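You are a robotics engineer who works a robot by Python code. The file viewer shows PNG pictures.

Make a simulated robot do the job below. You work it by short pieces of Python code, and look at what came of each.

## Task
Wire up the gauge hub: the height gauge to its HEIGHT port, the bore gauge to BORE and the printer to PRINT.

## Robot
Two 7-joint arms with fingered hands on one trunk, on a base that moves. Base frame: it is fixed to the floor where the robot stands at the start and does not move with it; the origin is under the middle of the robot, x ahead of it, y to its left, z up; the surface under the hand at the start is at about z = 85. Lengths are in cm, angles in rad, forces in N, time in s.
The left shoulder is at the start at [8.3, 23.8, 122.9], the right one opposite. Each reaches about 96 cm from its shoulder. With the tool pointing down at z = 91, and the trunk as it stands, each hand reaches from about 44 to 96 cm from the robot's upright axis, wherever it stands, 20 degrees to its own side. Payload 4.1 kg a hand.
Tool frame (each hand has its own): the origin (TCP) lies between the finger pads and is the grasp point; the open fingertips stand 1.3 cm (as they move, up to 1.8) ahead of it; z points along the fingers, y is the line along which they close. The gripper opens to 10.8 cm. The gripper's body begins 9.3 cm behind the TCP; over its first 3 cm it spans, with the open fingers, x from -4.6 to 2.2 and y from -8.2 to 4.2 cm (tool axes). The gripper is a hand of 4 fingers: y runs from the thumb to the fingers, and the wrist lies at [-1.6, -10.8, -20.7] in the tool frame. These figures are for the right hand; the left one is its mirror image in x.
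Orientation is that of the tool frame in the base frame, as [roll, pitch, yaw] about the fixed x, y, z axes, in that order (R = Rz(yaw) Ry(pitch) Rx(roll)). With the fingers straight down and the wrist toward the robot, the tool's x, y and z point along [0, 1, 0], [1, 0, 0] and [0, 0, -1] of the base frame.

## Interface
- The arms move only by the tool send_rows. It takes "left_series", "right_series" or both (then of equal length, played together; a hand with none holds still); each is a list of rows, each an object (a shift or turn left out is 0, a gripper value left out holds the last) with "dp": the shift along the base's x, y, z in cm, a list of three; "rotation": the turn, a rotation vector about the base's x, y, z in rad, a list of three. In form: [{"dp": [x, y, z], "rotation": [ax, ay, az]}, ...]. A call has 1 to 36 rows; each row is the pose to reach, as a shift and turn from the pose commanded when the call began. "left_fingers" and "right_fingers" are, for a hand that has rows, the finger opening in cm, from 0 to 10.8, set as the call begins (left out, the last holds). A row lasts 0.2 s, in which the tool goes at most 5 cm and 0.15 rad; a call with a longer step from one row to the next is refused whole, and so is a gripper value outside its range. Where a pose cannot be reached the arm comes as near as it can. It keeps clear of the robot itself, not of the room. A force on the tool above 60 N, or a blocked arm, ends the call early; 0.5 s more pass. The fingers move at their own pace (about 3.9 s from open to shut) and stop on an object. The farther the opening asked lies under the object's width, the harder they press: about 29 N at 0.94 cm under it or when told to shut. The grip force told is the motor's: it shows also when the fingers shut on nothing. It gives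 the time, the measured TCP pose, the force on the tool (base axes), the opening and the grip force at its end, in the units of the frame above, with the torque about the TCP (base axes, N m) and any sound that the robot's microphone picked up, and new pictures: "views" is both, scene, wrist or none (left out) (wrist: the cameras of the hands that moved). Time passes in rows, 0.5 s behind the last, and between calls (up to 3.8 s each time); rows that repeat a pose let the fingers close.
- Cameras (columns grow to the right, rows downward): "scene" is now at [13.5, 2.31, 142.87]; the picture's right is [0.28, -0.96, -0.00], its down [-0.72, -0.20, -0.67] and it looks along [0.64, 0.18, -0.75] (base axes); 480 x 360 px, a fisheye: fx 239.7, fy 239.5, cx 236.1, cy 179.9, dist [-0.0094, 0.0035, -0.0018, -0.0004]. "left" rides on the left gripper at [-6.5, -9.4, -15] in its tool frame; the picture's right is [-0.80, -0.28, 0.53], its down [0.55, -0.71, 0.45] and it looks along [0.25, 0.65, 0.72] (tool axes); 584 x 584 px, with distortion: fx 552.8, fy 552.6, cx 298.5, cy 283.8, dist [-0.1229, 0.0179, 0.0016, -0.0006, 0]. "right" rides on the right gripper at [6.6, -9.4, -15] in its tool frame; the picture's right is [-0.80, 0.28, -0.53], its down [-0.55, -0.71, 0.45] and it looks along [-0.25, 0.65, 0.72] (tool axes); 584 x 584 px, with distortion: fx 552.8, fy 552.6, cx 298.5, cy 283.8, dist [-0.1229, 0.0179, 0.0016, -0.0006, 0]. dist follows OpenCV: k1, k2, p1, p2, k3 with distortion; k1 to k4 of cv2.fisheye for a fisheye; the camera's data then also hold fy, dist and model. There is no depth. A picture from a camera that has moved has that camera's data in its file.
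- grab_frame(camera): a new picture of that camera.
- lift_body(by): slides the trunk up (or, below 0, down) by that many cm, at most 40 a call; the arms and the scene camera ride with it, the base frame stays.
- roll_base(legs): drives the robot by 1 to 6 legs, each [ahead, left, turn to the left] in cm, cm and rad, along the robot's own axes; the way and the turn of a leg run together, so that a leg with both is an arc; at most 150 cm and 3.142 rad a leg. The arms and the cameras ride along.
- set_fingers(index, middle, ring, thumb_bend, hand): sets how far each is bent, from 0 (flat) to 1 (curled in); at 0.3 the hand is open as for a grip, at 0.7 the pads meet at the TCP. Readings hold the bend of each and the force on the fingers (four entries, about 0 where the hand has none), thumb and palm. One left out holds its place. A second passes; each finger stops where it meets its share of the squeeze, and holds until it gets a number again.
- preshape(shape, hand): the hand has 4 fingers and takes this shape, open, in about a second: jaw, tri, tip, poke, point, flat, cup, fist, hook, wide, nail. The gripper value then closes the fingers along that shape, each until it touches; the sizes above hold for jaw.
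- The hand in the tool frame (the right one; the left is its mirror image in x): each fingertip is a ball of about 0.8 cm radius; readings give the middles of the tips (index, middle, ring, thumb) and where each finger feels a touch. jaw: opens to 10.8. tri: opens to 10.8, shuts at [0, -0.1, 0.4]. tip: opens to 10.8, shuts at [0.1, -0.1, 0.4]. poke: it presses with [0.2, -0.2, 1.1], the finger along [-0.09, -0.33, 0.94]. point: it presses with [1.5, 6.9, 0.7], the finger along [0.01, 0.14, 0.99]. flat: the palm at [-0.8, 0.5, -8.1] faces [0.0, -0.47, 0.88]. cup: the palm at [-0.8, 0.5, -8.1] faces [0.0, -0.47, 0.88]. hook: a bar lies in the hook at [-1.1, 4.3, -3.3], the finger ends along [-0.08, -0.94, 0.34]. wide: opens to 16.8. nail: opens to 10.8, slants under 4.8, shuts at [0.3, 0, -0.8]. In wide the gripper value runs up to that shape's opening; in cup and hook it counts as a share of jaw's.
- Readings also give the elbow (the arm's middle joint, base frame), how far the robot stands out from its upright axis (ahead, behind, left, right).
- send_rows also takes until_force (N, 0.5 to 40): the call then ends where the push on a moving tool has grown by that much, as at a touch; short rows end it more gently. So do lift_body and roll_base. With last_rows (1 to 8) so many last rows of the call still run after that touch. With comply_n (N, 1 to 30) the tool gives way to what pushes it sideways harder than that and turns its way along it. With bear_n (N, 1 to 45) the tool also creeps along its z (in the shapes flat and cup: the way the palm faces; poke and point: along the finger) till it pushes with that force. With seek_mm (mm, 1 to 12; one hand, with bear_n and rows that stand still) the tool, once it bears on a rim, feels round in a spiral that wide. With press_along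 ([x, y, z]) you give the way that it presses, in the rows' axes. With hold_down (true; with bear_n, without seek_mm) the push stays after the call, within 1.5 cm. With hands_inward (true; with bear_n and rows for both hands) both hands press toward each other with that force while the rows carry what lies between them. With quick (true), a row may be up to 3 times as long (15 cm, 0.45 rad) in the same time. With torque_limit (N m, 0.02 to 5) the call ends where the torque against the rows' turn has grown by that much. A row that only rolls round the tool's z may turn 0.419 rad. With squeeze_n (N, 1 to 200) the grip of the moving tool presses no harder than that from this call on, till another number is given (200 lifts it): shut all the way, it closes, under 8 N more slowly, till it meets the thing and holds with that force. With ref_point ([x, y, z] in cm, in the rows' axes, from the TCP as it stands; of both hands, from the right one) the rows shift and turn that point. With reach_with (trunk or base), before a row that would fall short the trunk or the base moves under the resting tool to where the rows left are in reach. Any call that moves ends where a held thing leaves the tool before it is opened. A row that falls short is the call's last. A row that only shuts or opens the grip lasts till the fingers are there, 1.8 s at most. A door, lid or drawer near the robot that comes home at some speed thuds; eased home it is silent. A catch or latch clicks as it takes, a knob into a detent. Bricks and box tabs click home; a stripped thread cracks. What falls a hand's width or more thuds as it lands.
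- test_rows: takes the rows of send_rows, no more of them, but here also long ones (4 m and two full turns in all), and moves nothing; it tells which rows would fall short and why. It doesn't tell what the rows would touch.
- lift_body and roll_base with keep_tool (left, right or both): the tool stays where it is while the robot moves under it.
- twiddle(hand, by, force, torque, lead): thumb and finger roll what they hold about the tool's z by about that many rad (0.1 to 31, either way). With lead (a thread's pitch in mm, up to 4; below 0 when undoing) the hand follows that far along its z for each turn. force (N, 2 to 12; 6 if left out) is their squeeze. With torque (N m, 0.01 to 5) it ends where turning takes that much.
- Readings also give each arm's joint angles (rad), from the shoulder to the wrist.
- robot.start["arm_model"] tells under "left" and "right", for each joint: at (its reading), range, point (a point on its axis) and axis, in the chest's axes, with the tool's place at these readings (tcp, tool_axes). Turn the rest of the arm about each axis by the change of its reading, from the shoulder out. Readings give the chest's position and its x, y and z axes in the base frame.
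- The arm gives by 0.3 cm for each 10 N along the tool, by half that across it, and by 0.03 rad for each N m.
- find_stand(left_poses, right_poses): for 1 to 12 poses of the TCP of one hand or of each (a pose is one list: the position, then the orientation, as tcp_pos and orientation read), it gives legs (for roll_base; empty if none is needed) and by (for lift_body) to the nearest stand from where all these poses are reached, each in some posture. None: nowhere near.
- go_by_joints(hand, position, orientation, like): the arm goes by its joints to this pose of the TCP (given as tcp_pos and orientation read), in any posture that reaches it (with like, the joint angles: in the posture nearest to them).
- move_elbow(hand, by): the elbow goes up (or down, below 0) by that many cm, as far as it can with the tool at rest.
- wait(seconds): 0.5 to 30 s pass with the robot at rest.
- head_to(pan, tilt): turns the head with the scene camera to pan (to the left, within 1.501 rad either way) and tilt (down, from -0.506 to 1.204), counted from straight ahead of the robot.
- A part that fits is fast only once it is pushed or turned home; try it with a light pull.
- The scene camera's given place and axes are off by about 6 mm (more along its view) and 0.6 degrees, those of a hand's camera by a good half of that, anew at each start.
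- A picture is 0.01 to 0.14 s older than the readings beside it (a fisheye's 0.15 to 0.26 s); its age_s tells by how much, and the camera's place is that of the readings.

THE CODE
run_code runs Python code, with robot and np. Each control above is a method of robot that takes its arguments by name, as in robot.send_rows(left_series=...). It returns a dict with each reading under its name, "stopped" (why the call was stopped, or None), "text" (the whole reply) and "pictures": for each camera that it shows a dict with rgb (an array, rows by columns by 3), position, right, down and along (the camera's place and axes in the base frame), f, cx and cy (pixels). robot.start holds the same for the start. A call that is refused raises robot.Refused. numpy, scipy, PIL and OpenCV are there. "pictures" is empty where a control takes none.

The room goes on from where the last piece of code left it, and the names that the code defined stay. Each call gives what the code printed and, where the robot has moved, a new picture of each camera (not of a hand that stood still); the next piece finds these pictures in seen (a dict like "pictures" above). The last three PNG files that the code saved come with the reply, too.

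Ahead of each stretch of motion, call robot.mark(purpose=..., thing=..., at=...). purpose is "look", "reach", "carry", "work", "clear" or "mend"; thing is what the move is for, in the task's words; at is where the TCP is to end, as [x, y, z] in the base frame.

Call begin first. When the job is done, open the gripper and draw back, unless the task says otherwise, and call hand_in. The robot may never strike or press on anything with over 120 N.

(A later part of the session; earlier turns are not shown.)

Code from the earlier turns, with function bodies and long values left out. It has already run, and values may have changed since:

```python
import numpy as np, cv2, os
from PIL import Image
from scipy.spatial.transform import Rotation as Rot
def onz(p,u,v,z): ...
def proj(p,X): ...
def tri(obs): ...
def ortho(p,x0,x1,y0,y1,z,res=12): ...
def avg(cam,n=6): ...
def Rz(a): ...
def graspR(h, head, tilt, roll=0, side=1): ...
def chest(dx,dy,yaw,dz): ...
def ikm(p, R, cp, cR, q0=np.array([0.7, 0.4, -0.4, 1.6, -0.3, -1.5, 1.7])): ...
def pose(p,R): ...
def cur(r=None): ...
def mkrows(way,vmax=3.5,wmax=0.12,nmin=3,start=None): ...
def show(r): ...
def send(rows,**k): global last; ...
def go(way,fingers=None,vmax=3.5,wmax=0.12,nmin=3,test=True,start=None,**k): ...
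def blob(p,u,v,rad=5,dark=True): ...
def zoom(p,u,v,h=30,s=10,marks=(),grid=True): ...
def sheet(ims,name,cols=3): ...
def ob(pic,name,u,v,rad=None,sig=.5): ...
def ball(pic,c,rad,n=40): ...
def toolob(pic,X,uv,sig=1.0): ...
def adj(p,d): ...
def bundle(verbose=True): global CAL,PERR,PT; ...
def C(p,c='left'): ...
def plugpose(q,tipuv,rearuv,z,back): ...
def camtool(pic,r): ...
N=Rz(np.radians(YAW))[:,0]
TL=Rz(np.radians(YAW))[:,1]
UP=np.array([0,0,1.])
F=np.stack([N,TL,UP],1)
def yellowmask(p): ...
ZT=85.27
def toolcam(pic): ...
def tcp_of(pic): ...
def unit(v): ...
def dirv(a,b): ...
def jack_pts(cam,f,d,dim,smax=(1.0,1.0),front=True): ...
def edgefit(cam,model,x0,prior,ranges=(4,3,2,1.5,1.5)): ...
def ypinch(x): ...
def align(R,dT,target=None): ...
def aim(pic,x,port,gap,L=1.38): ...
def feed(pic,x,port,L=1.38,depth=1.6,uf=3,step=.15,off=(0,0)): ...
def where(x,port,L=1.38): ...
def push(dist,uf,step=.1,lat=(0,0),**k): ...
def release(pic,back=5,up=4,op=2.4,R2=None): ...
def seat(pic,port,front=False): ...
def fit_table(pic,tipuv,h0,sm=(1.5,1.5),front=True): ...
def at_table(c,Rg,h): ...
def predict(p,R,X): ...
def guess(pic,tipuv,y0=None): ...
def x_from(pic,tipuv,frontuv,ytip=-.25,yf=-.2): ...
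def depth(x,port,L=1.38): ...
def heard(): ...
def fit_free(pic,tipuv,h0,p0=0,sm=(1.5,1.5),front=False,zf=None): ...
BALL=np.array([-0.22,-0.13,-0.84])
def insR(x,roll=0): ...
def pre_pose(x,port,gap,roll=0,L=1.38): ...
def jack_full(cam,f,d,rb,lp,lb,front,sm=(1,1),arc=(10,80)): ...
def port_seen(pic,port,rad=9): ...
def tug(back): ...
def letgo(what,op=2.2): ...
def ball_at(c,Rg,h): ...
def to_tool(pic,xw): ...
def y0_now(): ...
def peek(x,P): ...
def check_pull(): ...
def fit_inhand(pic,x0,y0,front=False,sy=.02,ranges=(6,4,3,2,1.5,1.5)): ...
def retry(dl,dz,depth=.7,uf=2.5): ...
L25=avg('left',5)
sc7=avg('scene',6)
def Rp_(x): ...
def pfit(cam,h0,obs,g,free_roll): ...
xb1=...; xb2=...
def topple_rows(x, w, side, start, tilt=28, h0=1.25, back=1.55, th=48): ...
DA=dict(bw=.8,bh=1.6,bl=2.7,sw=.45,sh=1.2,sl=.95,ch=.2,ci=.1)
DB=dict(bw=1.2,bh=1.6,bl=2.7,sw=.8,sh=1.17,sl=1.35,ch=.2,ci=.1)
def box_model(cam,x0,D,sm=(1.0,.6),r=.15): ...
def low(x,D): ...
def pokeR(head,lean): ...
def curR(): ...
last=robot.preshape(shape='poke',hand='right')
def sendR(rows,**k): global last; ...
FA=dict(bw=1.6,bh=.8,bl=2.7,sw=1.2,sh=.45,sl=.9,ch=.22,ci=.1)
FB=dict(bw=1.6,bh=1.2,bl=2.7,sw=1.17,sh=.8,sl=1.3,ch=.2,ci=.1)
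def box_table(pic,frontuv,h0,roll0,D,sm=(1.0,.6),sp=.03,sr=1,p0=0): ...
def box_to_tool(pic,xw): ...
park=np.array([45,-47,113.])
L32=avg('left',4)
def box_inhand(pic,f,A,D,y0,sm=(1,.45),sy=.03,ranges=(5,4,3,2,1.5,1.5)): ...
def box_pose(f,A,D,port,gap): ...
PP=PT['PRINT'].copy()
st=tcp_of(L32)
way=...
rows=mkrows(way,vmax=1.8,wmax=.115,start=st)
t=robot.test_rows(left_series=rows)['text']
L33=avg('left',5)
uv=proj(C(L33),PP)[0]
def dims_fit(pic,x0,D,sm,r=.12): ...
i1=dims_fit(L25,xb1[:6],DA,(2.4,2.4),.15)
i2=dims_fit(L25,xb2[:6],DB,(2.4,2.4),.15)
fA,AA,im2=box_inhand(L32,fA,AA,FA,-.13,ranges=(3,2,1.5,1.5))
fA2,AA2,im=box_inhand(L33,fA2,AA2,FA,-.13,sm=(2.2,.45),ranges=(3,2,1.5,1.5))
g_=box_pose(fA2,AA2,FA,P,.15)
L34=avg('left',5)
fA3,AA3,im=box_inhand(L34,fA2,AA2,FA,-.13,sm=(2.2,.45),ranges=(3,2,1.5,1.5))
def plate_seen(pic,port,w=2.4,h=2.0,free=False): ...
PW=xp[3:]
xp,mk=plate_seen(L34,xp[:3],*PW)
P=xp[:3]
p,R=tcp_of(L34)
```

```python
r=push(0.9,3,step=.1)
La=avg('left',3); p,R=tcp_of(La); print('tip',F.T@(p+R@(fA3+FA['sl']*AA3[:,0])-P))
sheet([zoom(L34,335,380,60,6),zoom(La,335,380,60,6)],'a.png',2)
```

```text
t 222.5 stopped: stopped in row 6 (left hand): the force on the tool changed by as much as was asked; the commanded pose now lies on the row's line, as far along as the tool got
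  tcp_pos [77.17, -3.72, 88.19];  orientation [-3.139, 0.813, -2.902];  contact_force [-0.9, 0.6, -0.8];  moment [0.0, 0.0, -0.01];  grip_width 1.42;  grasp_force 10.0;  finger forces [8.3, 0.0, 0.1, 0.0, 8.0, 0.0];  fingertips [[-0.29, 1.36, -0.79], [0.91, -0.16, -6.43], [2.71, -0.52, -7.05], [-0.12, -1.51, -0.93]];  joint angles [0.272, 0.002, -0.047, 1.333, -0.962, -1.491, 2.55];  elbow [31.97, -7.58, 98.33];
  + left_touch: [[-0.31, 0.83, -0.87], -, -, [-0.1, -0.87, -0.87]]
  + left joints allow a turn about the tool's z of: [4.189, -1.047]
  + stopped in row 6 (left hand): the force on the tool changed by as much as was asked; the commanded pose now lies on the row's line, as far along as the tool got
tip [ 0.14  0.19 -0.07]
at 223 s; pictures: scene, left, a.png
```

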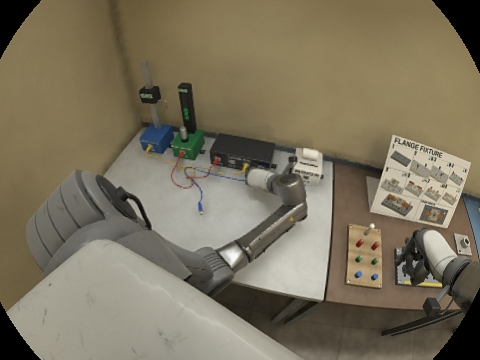

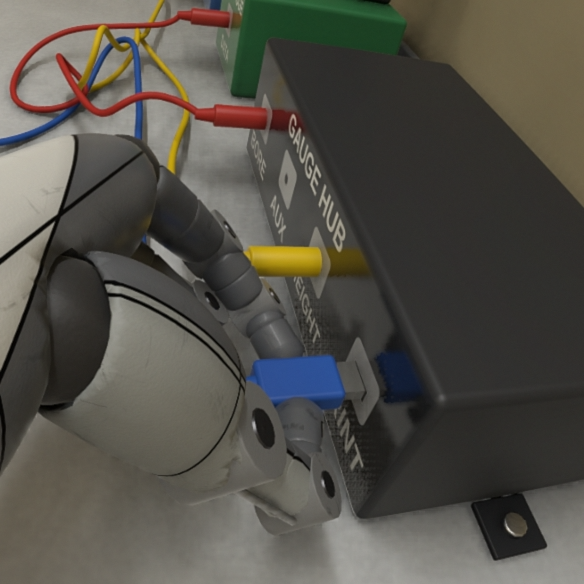

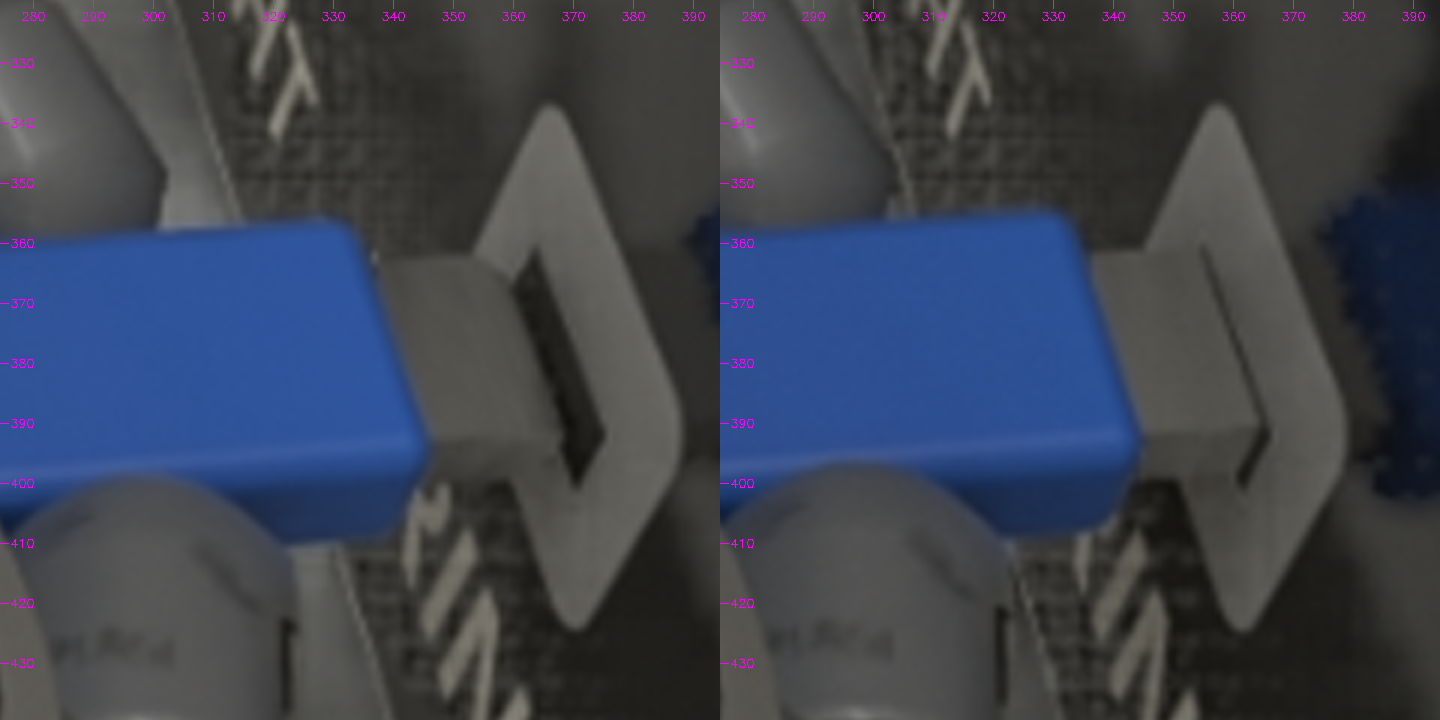

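```python
r=push(0.6,8,step=.1,lat=(-.09,0),left_fingers=0,squeeze_n=16)
Lb=avg('left',3); p,R=tcp_of(Lb); print('tip',F.T@(p+R@(fA3+FA['sl']*AA3[:,0])-P),F.T@np.array(last['left_contact_force']))
sheet([zoom(La,335,380,60,6),zoom(Lb,335,380,60,6)],'a.png',2)
```

```text
t 224.2 stopped: None
  tcp_pos [77.49, -3.71, 88.29];  orientation [-3.139, 0.813, -2.902];  contact_force [-8.5, -0.8, 0.1];  moment [0.01, -0.06, -0.01];  grip_width 1.45;  grasp_force 16.3;  finger forces [14.4, 0.0, 0.1, 0.0, 14.0, 0.0];  fingertips [[-0.45, 1.22, -0.74], [0.91, -0.16, -6.43], [2.71, -0.52, -7.05], [-0.09, -1.41, -0.96]];  joint angles [0.283, 0.003, -0.044, 1.319, -0.958, -1.489, 2.553];  elbow [32.51, -7.51, 98.64];
  + left_touch: [[-0.32, 0.79, -0.8], -, -, [-0.21, -0.9, -0.84]]
  + left joints allow a turn about the tool's z of: [4.189, -1.047]
tip [0.54 0.04 0.19] [-8.51  0.66  0.1 ]
at 224 s; pictures: scene, left, a.png
```

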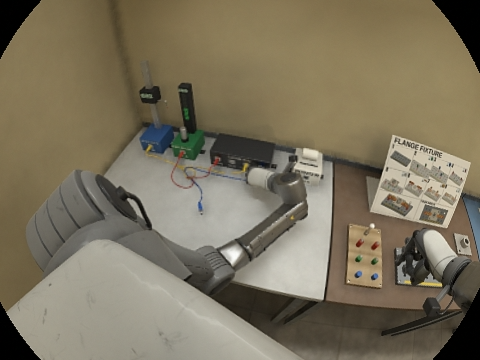

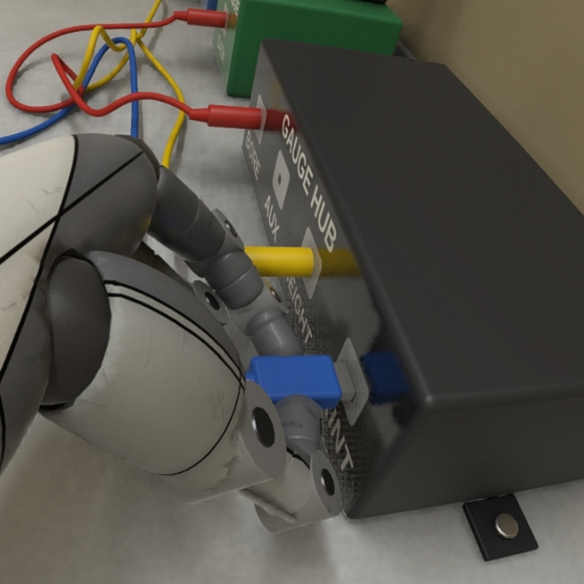

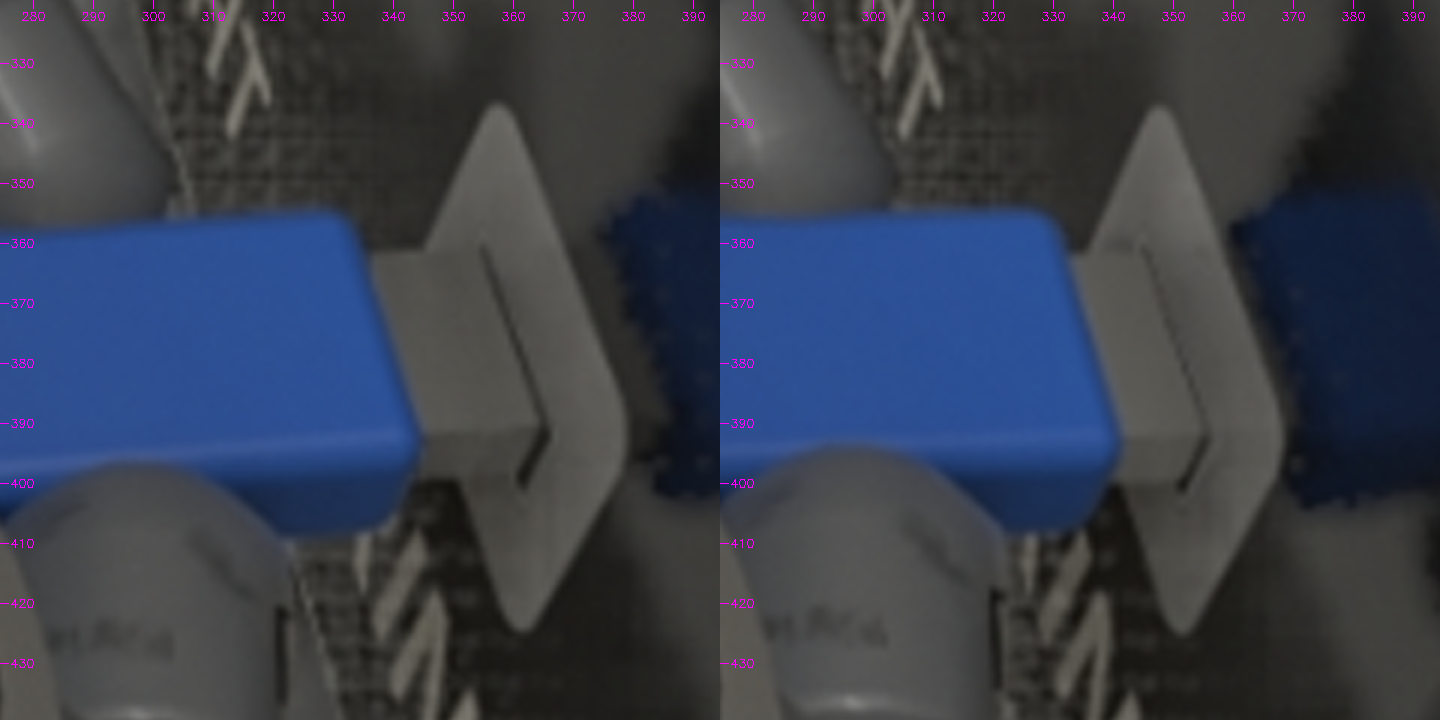

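```python
r=push(0.9,14,step=.13,lat=(-.06,-.1),left_fingers=0,squeeze_n=27); print(heard())
if heard(): check_pull()
Lc=avg('left',3); p,R=tcp_of(Lc); print('tip',F.T@(p+R@(fA3+FA['sl']*AA3[:,0])-P),F.T@np.array(last['left_contact_force']))
sheet([zoom(Lb,335,380,60,6),zoom(Lc,335,380,60,6)],'a.png',2)
```

```text
t 226.1 stopped: None
  tcp_pos [78.07, -3.69, 88.01];  orientation [-3.141, 0.813, -2.902];  contact_force [-15.0, -1.1, -0.1];  moment [0.04, -0.1, -0.05];  grip_width 1.5;  grasp_force 27.0;  finger forces [24.9, 0.0, 0.1, 0.0, 23.9, 0.1];  fingertips [[-0.31, 1.2, -0.92], [0.91, -0.16, -6.43], [2.71, -0.52, -7.05], [-0.09, -1.41, -0.96]];  joint angles [0.302, 0.009, -0.037, 1.288, -0.953, -1.48, 2.56];  elbow [33.04, -7.58, 98.52];
  + left_touch: [[-0.16, 0.74, -0.95], -, -, [-0.34, -0.93, -0.73]]
  + left joints allow a turn about the tool's z of: [6.283, -1.222]
  + heard: snap
['heard: snap']
t 227.4 stopped: None
  tcp_pos [77.93, -3.72, 88.05];  orientation [-3.139, 0.813, -2.902];  contact_force [0.4, 1.0, 1.2];  moment [0.05, 0.04, 0.01];  grip_width 1.24;  grasp_force 16.2;  finger forces [13.4, 0.1, 0.1, 0.0, 12.2, 0.0];  fingertips [[-0.4, 1.29, -0.77], [0.91, -0.16, -6.43], [2.78, -0.35, -7.14], [-0.09, -1.41, -0.96]];  joint angles [0.293, 0.003, -0.038, 1.304, -0.958, -1.482, 2.557];  elbow [32.71, -7.79, 99.01];
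  + left_mean force: [-0.29, 1.53, 0.7]
  + left_touch: [[-0.36, 0.89, -0.73], -, -, [-0.13, -0.76, -0.96]]
  + right_mean force: [-0.31, 0.23, -0.01]
  + left joints allow a turn about the tool's z of: [4.189, -1.047]
pull [-0.03  1.56  0.7 ]
tip [ 1.01 -0.04 -0.04] [0.56 0.92 1.2 ]
at 227 s; pictures: scene, left, a.png
```

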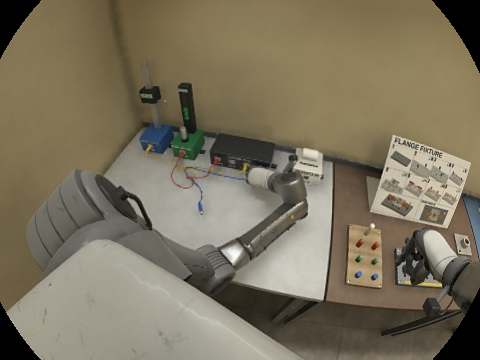

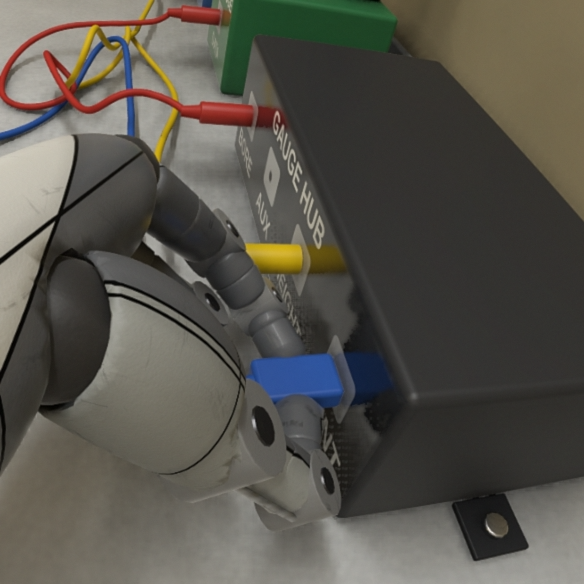

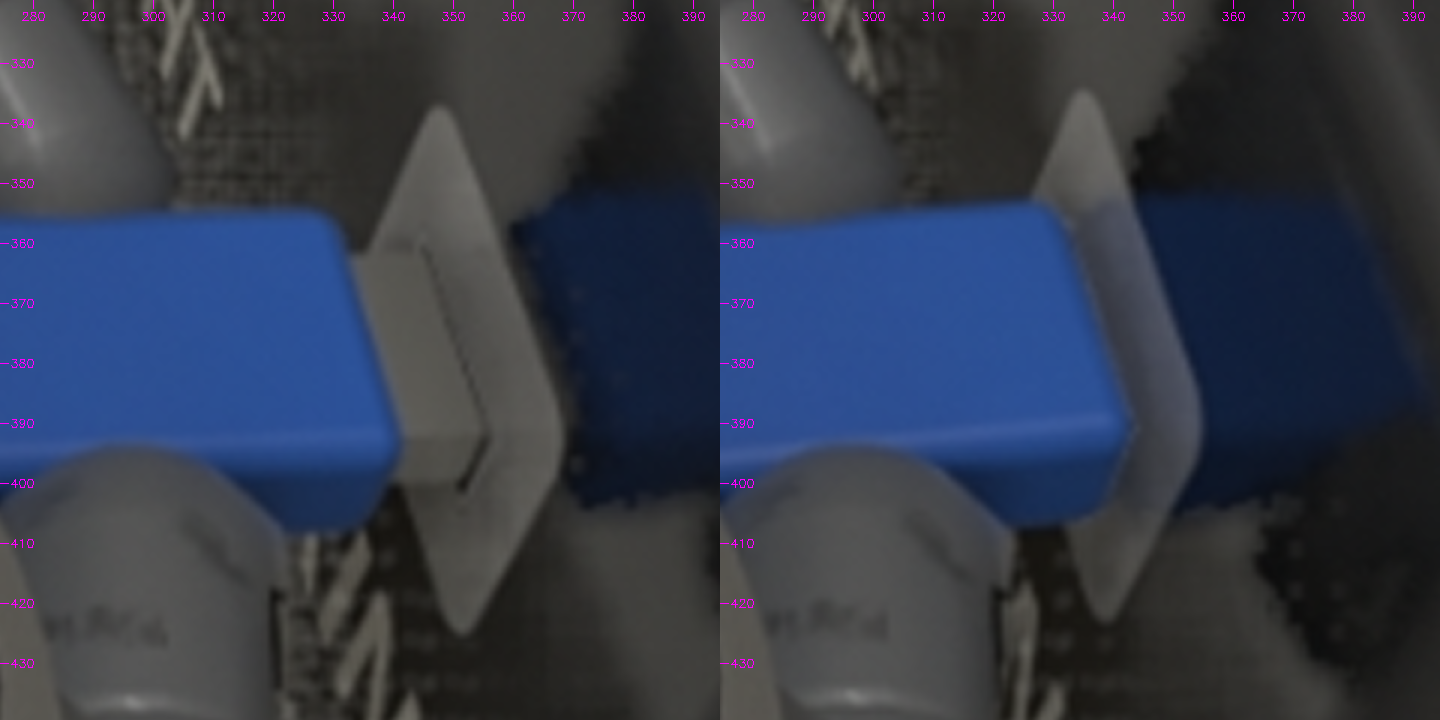

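```python
sc8=avg('scene',6); qs=C(sc8,'scene'); print(onz(qs,199.5,202,86.1),onz(qs,201.5,213,86.1),onz(C(sc7,'scene'),200,207,86.1),xb2[:3])
tug(0.17); Lc=avg('left',2); p,R=tcp_of(Lc)
c=np.array([55.2,9.3,86]); hd=-135; Rg=graspR('left',hd,28,1); pre=c+5.0*UP-2.7*dirv(np.radians(hd),0)-Rg@BALL
way=[(p+2.2*UP-1.2*N,R),(np.array([68,-1,94.5]),graspR('left',-35,38,1)),(pre,Rg)]
rows=mkrows(way,vmax=2.5,wmax=.125,start=(p,R)); t=robot.test_rows(left_series=rows)['text']; print(len(rows),t[:200]); assert t.startswith('every')
letgo("the plug in the PRINT port",2.3)
robot.mark(purpose='reach',thing="the printer's cable (its other blue plug)",at=(c-Rg@BALL).tolist())
r=send(rows,left_fingers=2.7)
L35=avg('left',5); sheet([zoom(Lc,335,380,90,4),zoom(L35,385,430,90,4)],'a.png',2)
Image.fromarray(ortho(qs,45,85,-25,50,86,16)).save('b.png')
```

```text
[56.59 10.52 86.1 ] [52.92  7.52 86.1 ] [54.76  9.38 86.1 ] [54.29  8.62 86.09]
t 228.7 stopped: None
  tcp_pos [77.92, -3.73, 88.06];  orientation [-3.141, 0.815, -2.907];  contact_force [5.8, 0.7, 2.2];  moment [-0.03, 0.04, -0.03];  grip_width 1.22;  grasp_force 27.1;  finger forces [23.4, 0.0, 0.0, 0.1, 23.3, 0.1];  fingertips [[-0.36, 1.33, -0.83], [0.91, -0.16, -6.43], [2.68, -0.42, -7.1], [-0.09, -1.41, -0.96]];  joint angles [0.29, 0.003, -0.04, 1.311, -0.96, -1.48, 2.553];  elbow [32.74, -7.59, 98.68];
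  + left_mean force: [5.81, 1.11, 1.57]
  + left_touch: [[-0.3, 0.78, -0.77], -, -, [-0.21, -0.9, -0.76]]
  + right_mean force: [0.19, -0.24, -0.23]
  + left joints allow a turn about the tool's z of: [4.189, -1.047]
pull [5.91 0.1  1.57]
30 every row is in reach
left fingertips at the last pose, as now bent (base frame): [[57.9, 10.1, 91.0], [59.4, 13.9, 95.3], [60.6, 15.4, 95.1], [56.2, 12.2, 91.0]]
t 231.1 stopped: None
  tcp_pos [77.97, -3.8, 88.25];  orientation [-3.138, 0.815, -2.904];  contact_force [0.1, -0.1, -0.2];  moment [-0.01, -0.02, 0.0];  grip_width 2.23;  grasp_force 0.0;  finger forces [0.0, 0.1, 0.0, 0.0, 0.0, 0.0];  fingertips [[-0.22, 1.88, -0.71], [0.88, -0.29, -5.58], [2.7, -0.66, -6.3], [-0.01, -1.91, -0.87]];  joint angles [0.295, 0.003, -0.038, 1.304, -0.958, -1.482, 2.555];  elbow [32.78, -7.52, 98.56];
  + left_mean force: [-0.18, -0.05, 0.02]
  + right_mean force: [0.01, 0.11, -0.06]
  + left joints allow a turn about the tool's z of: [4.189, -1.047]
t 238.2 stopped: None
  tcp_pos [56.95, 11.02, 90.09];  orientation [3.117, 0.493, 0.774];  contact_force [0.1, -0.3, -0.3];  moment [0.03, 0.03, -0.01];  grip_width 2.63;  grasp_force 0.0;  finger forces [0.0, 0.0, 0.1, 0.0, 0.0, 0.1];  fingertips [[-0.07, 2.04, -0.75], [0.91, -0.43, -5.11], [2.75, -0.68, -5.97], [0.0, -2.19, -0.91]];  joint angles [0.265, 1.593, -1.314, 1.62, 0.059, 0.614, 1.445];  elbow [35.36, 32.21, 133.22];
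  + left joints allow a turn about the tool's z of: [5.236, -3.84]
at 238 s; pictures: scene, left, a.png, b.png
```

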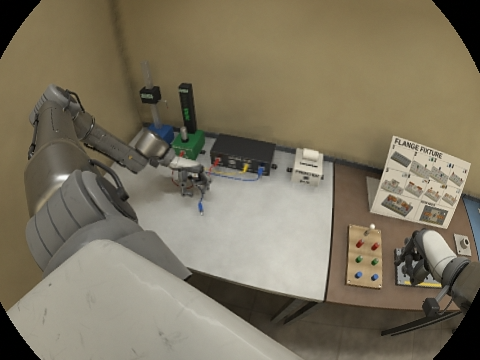

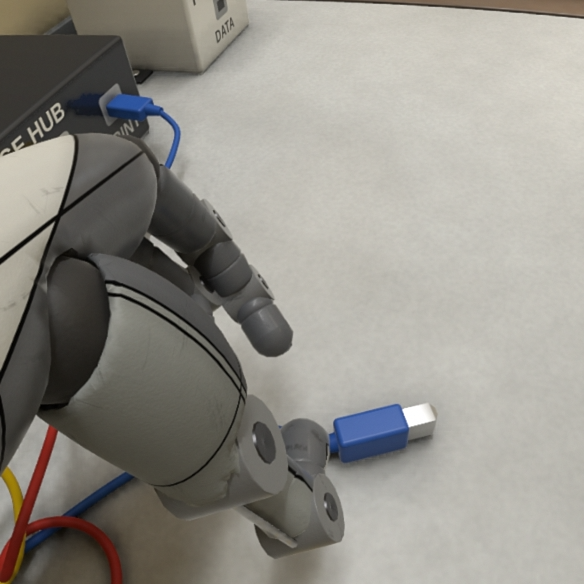

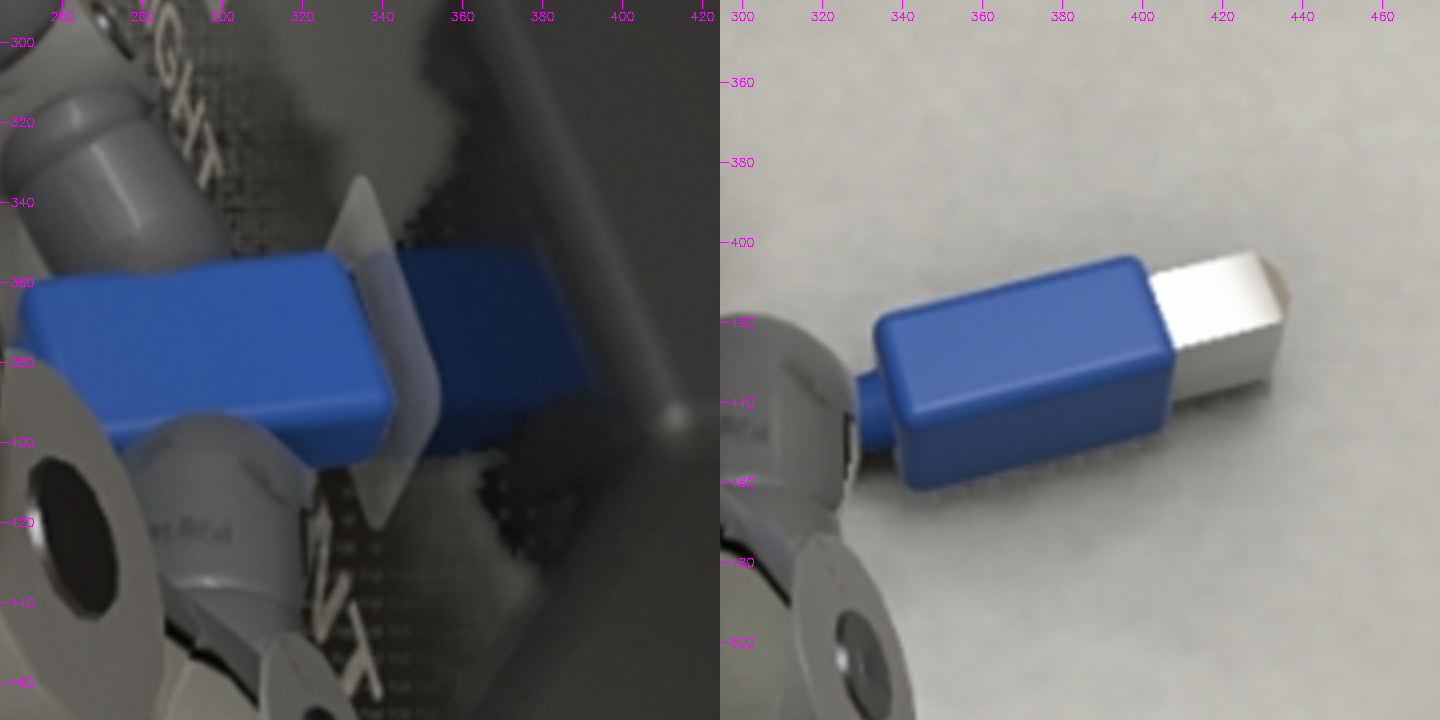

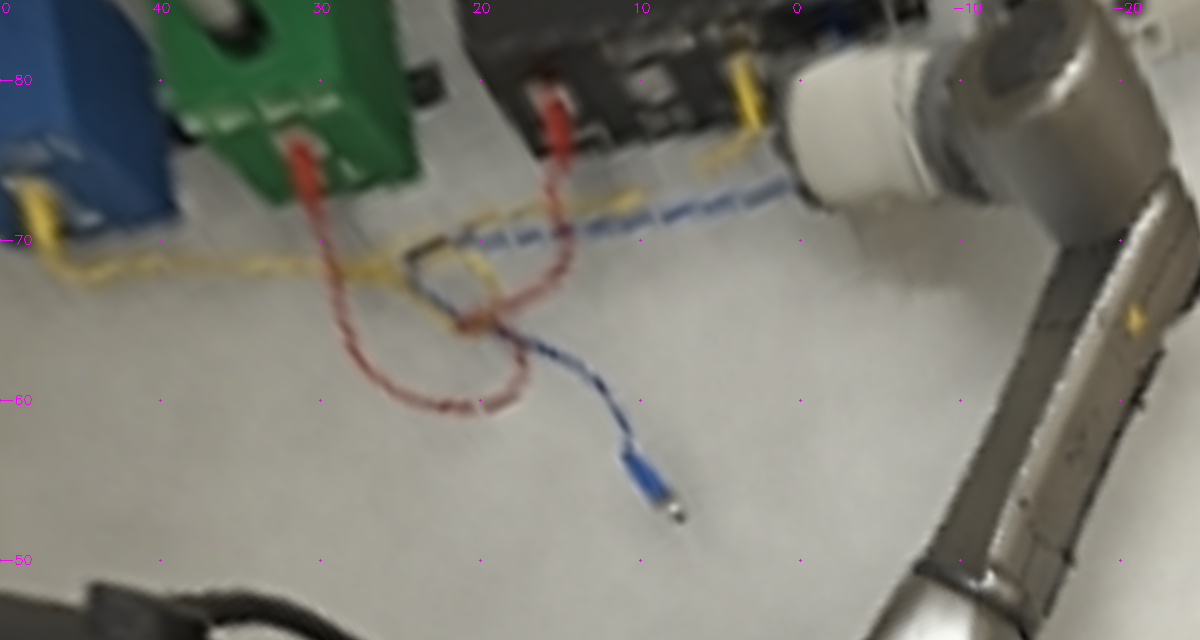

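```python
DB.update(bw=1.23,bh=1.66,sl=1.28); FB.update(bw=1.64,bh=1.23,sl=1.28)
x2,im=box_table(L35,(403,425),-140,0,DB,(2.4,2.4),sp=.01,sr=.01)
st=tcp_of(L35); ra,rb_=topple_rows(x2,1.23,-1,st,h0=1.48,back=1.4,th=60)
t=robot.test_rows(left_series=ra+rb_)['text']; print(t[:200]); assert t.startswith('every')
robot.mark(purpose='work',thing="the printer cable's thick plug (tip it flat)",at=(st[0]+rb_[-1]['dp']).tolist())
r=send(ra+rb_)
L36=avg('left',4); sheet([im,zoom(L36,320,390,90,3)],'a.png',2)
```

```text
front [53.89  8.61 86.11] [-139.43   -0.21   -0.61] 0.25905095198499895
every row is in reach
left fingertips at the last pose, as now bent (base frame): [[54.5, 10.0, 87.7], [55.1, 13.9, 91.1], [56.5, 15.4, 91.0], [51.9, 13.4, 87.7]]
t 240.8 stopped: None
  tcp_pos [53.06, 11.43, 87.0];  orientation [3.106, 0.49, 0.674];  contact_force [0.1, -0.4, -0.1];  moment [0.03, 0.02, 0.03];  grip_width 2.63;  grasp_force 0.0;  finger forces [0.2, 0.1, 0.1, 0.0, 0.1, 0.0];  fingertips [[-0.08, 2.15, -0.68], [0.91, -0.43, -5.11], [2.75, -0.68, -5.97], [0.0, -2.19, -0.91]];  joint angles [0.197, 1.552, -1.314, 1.597, 0.038, 0.653, 1.328];  elbow [34.25, 32.09, 131.11];
  + left joints allow a turn about the tool's z of: [5.061, -3.142]
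at 241 s; pictures: scene, left, a.png
```

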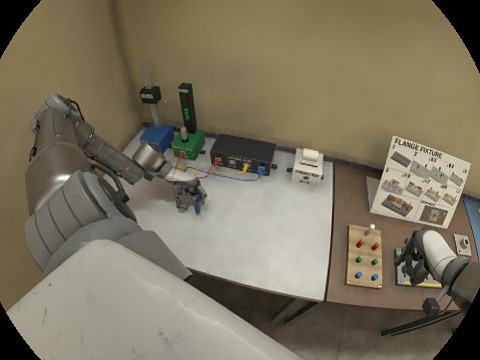

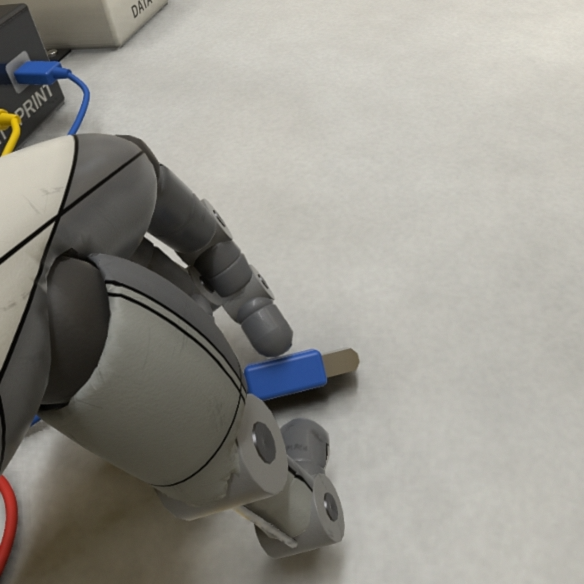

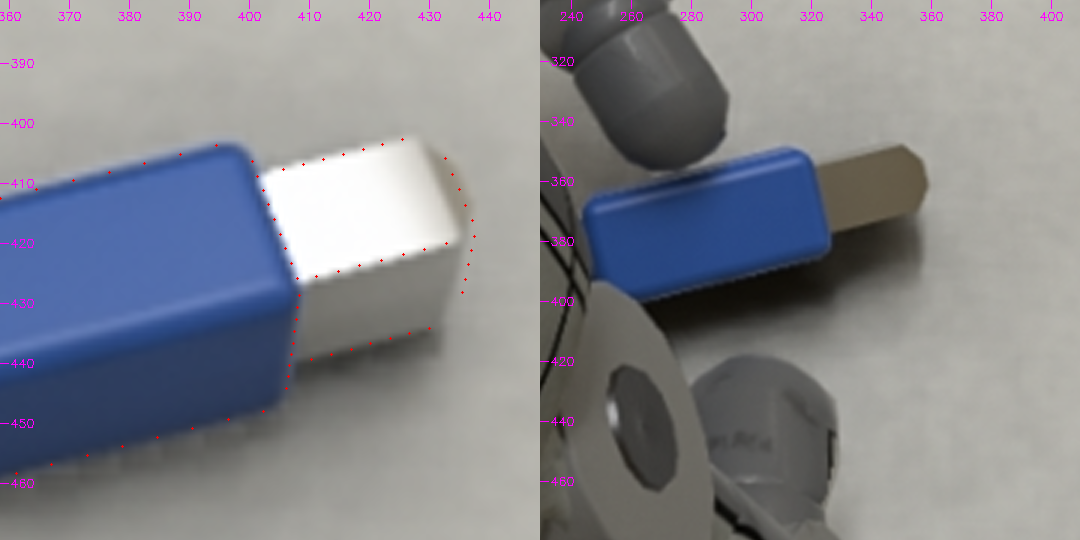

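```python
u=-np.cross(UP,dirv(x2[3],0))
r=send([dict(dp=(u*a+b*UP).tolist()) for a,b in ((.45,.08),(.95,-.02),(1.3,-.28),(1.45,-.5),(1.3,-.2),(1.0,.1))])
L37=avg('left',4); sheet([zoom(L36,310,370,70,5),zoom(L37,310,370,70,5)],'a.png',2)
```

```text
t 242.3 stopped: None
  tcp_pos [52.39, 12.18, 86.92];  orientation [3.108, 0.491, 0.675];  contact_force [0.2, -1.1, 0.2];  moment [0.0, -0.02, -0.01];  grip_width 2.63;  grasp_force 0.0;  finger forces [0.1, 0.0, 0.0, 0.0, 0.0, 0.1];  fingertips [[-0.07, 2.1, -0.72], [0.91, -0.43, -5.11], [2.75, -0.68, -5.97], [0.0, -2.19, -0.91]];  joint angles [0.175, 1.564, -1.307, 1.6, 0.051, 0.661, 1.306];  elbow [34.52, 32.25, 131.91];
  + left joints allow a turn about the tool's z of: [5.061, -3.142]
at 242 s; pictures: scene, left, a.png
```

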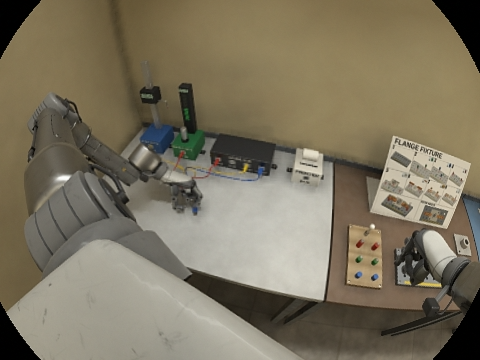

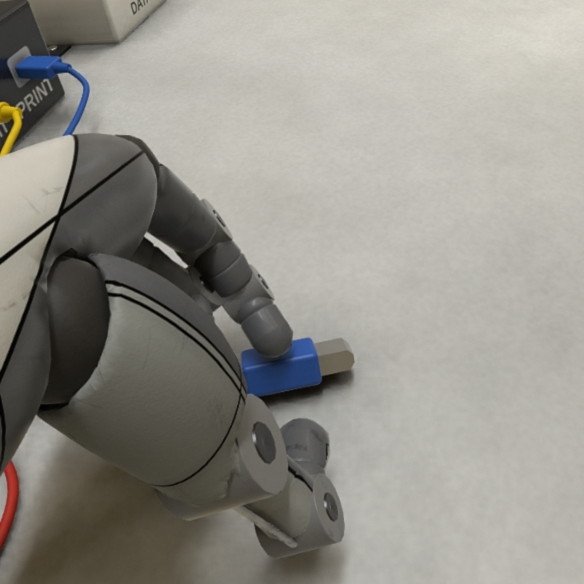

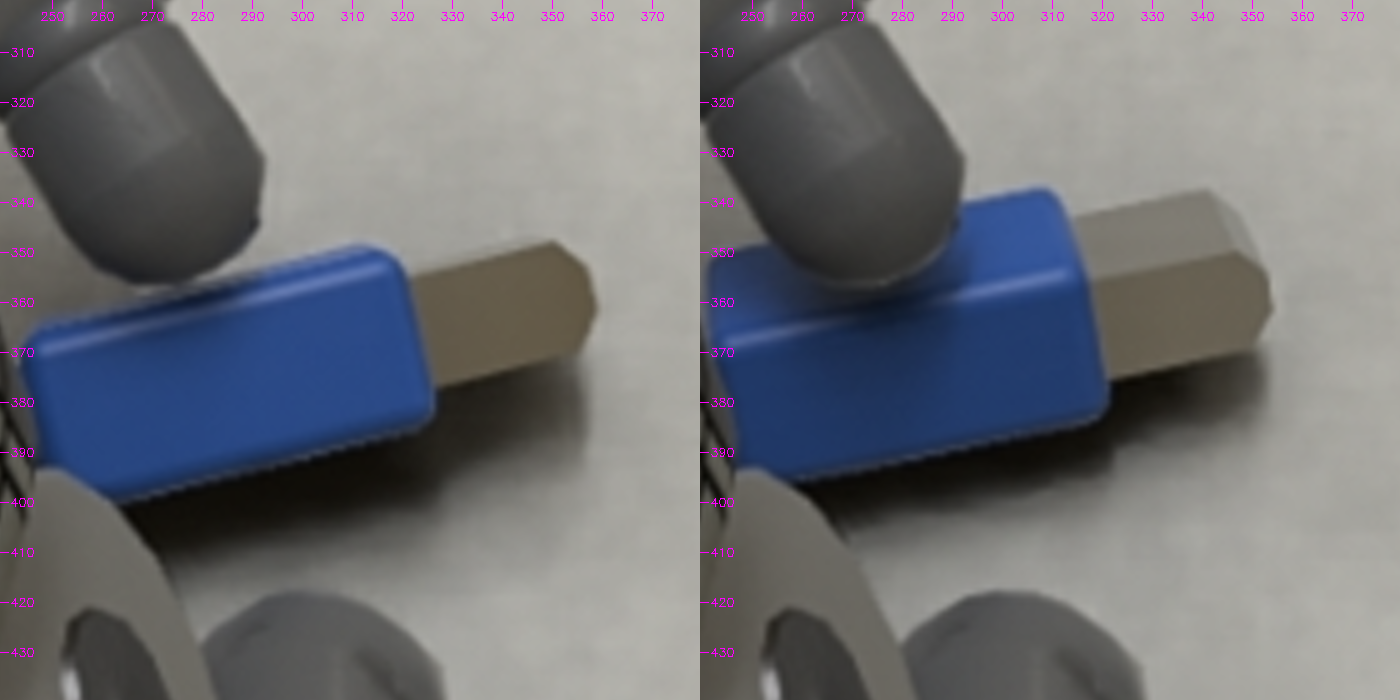

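```python
import inspect
print(last['text'])
print(PT, DB, FB, BALL, park)
L=avg('left',4); S=avg('scene',4)
from PIL import Image
Image.fromarray(L['rgb'].astype(np.uint8)).resize((1168,1168)).save('L.png')
Image.fromarray(S['rgb'].astype(np.uint8)).resize((1440,1080),Image.LANCZOS).save('S.png')
```

```text
time_s: 242.3
left_tcp_pos: [52.39, 12.18, 86.92]
left_orientation: [3.108, 0.491, 0.675]
left_contact_force: [0.2, -1.1, 0.2]
left_moment: [0.0, -0.02, -0.01]
left_grip_width: 2.63
left_grasp_force: 0.0
left_shape: nail
left_bend: [0.68, 0.93, 0.95, 0.29]
left_finger forces: [0.1, 0.0, 0.0, 0.0, 0.0, 0.1]
left_fingertips: [[-0.07, 2.1, -0.72], [0.91, -0.43, -5.11], [2.75, -0.68, -5.97], [0.0, -2.19, -0.91]]
left_joint angles: [0.175, 1.564, -1.307, 1.6, 0.051, 0.661, 1.306]
left_elbow: [34.52, 32.25, 131.91]
right_tcp_pos: [45.17, -46.98, 113.03]
right_orientation: [2.97, -0.001, 1.926]
right_contact_force: [0.4, -0.5, 0.4]
right_moment: [0.02, 0.0, 0.01]
right_grip_width: 0.0
right_grasp_force: 0.0
right_shape: poke
right_bend: [0.71, 0.93, 0.95, 1.0]
right_finger forces: [0.1, 0.1, 0.1, 0.0, 0.0, 0.1]
right_fingertips: [[0.32, -0.12, 0.3], [-0.97, -0.4, -5.11], [-2.72, -0.78, -5.84], [0.66, -0.34, -4.52]]
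right_joint angles: [0.88, 1.121, -0.75, 2.445, -2.204, 1.194, -2.321]
right_elbow: [19.87, -84.32, 128.47]
left joints allow a turn about the tool's z of: [5.061, -3.142]
trunk travel left (down, up): [-85.2, 8.8]
robot x, y, heading: [5.66, -23.96, -0.3]
stands out: [49.5, 28.9, 70.0, 61.1]
chest position: [6.05, -23.68, 134.62]
chest axes: [[0.9559, -0.2938, -0.0026], [0.2938, 0.9559, -0.001], [0.0028, 0.0002, 1.0]]
head pan, tilt: [0.75, 0.85]
{'AUX': array([76.83,  8.  , 89.15]), 'BORE': array([75.87, 13.71, 89.15]), 'HEIGHT': array([77.81,  2.29, 89.16]), 'PRINT': array([78.79, -3.41, 89.17]), 'bg': array([73.3 , 28.76, 89.13]), 'hg': array([71.01, 44.99, 88.55]), 'hubBL': array([75.61, 16.81, 85.3 ]), 'hubBR': array([79.59, -6.52, 85.31]), 'pr': array([ 81.7 , -20.41,  89.19]), 'prBL': array([ 81.03, -15.22,  85.28]), 'y1': array([62.78,  1.86, 85.85]), 'y2': array([59.53, -0.41, 86.01]), 'y2b': array([59.48, -0.45, 85.87])} {'bw': 1.23, 'bh': 1.66, 'bl': 2.7, 'sw': 0.8, 'sh': 1.17, 'sl': 1.28, 'ch': 0.2, 'ci': 0.1} {'bw': 1.64, 'bh': 1.23, 'bl': 2.7, 'sw': 1.17, 'sh': 0.8, 'sl': 1.28, 'ch': 0.2, 'ci': 0.1} [-0.22 -0.13 -0.84] [ 45. -47. 113.]
at 242 s; pictures: L.png, S.png
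```

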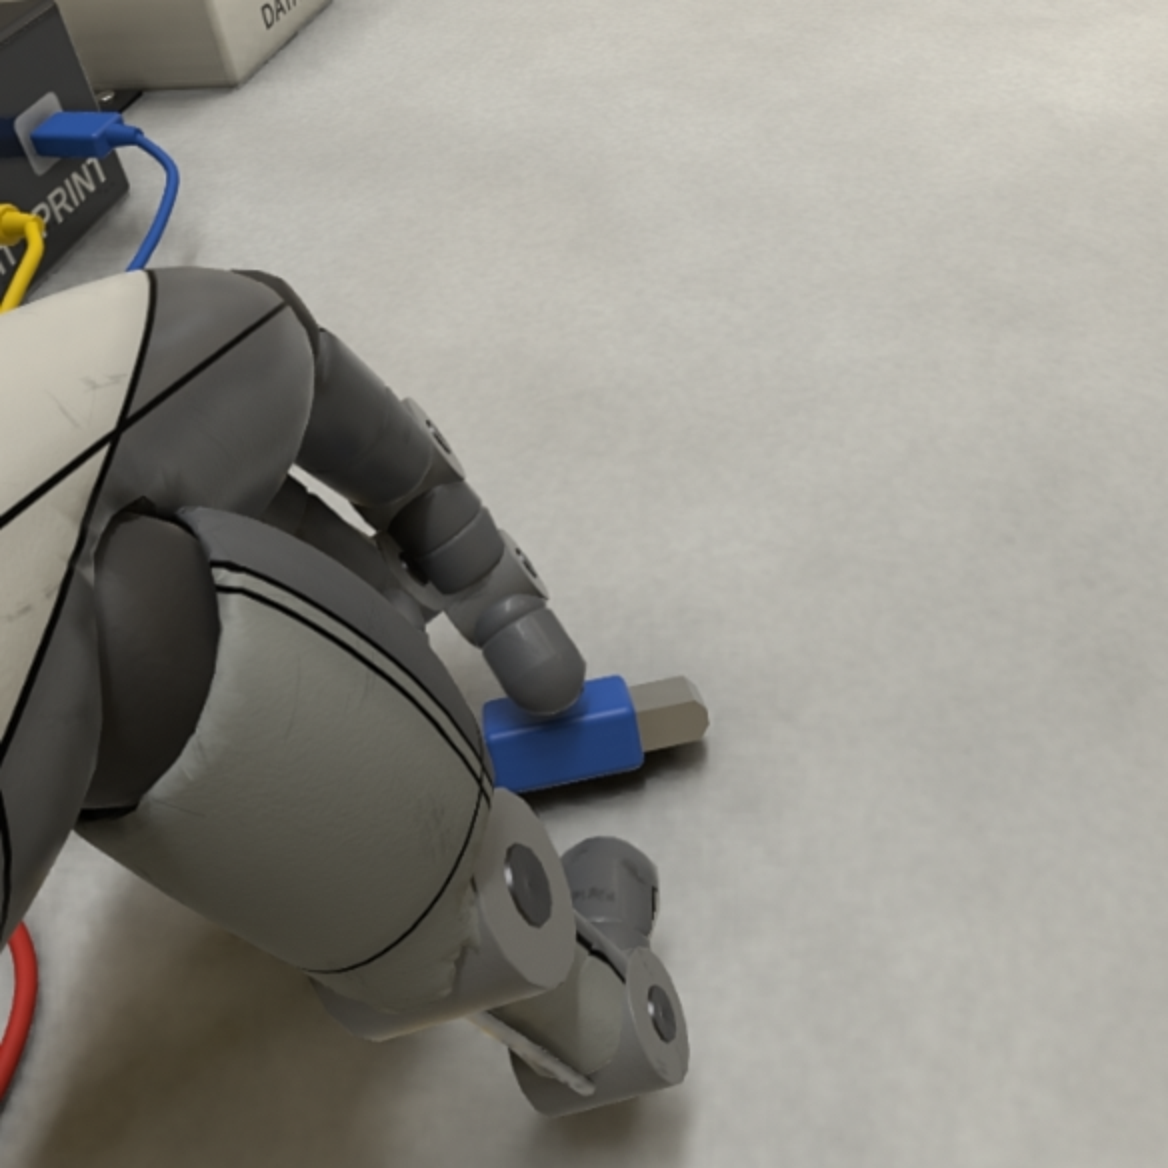

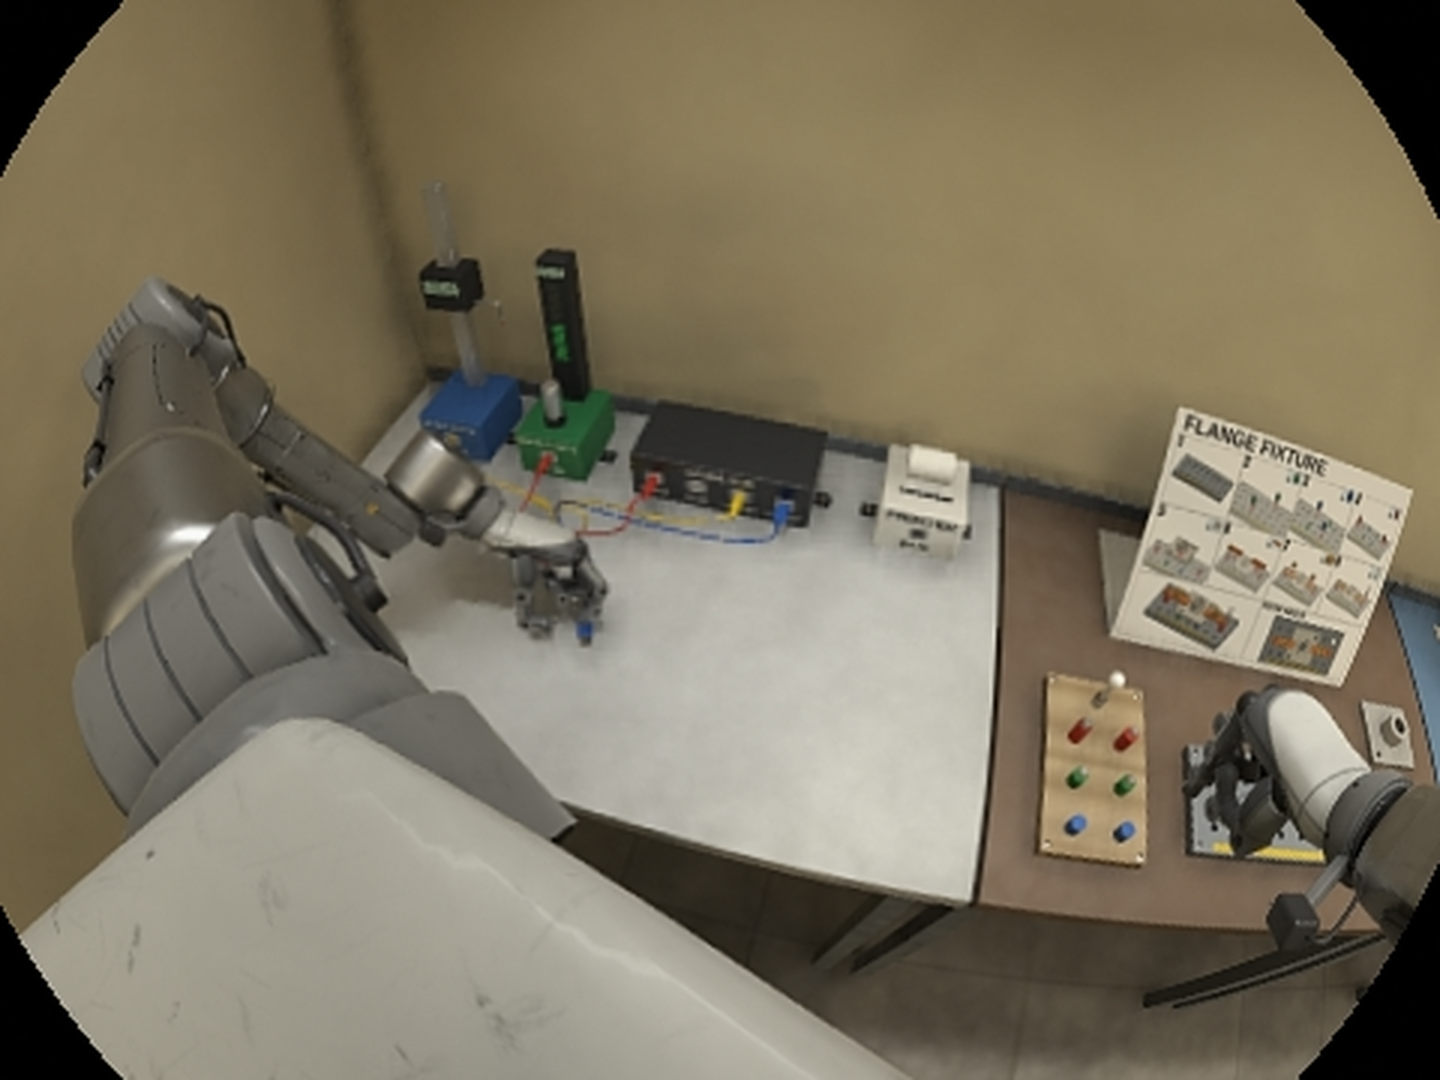

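```python
x,im=box_table(L,(316,361),-143,52,DB,sr=20)
print(np.round(x,3))
sheet([im],'fit.png',1)
p,R=cur(); print(p,R)
tips=np.array(last['left_fingertips']); print([np.round(p+R@t,2) for t in tips])
```

```text
front [52.49 10.22 86.2 ] [-146.34    0.67   62.26] 0.29848013960743347
[52.48 10.22 86.2  -2.55  0.01  1.09]
[52.39 12.18 86.92] [[ 0.69  0.64 -0.35]
 [ 0.55 -0.77 -0.32]
 [-0.47  0.03 -0.88]]
[array([53.93, 10.75, 87.65]), array([54.52, 14.65, 90.98]), array([55.92, 16.13, 90.86]), array([51.31, 14.16, 87.66])]
at 242 s; pictures: fit.png
```

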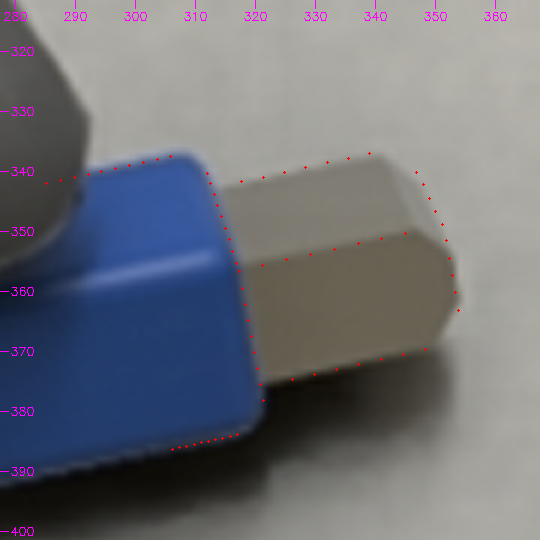

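```python
import os
a=ortho(C(sc8,'scene'),45,88,-28,50,85.5,16); Image.fromarray(a).save('a.png')
ims=[]
for n in ['L25','L26','L27','L34','L35','L36']:
    im=globals()[n]['rgb'].copy(); cv2.putText(im,n,(10,25),0,.8,(255,0,255),2); ims.append(im)
sheet(ims,'b.png',3)
S=avg('scene',10)
a=ortho(C(S,'scene'),45,88,-28,50,85.5,16); Image.fromarray(a).save('c.png')
```

```text
at 242 s; pictures: a.png, b.png, c.png
```

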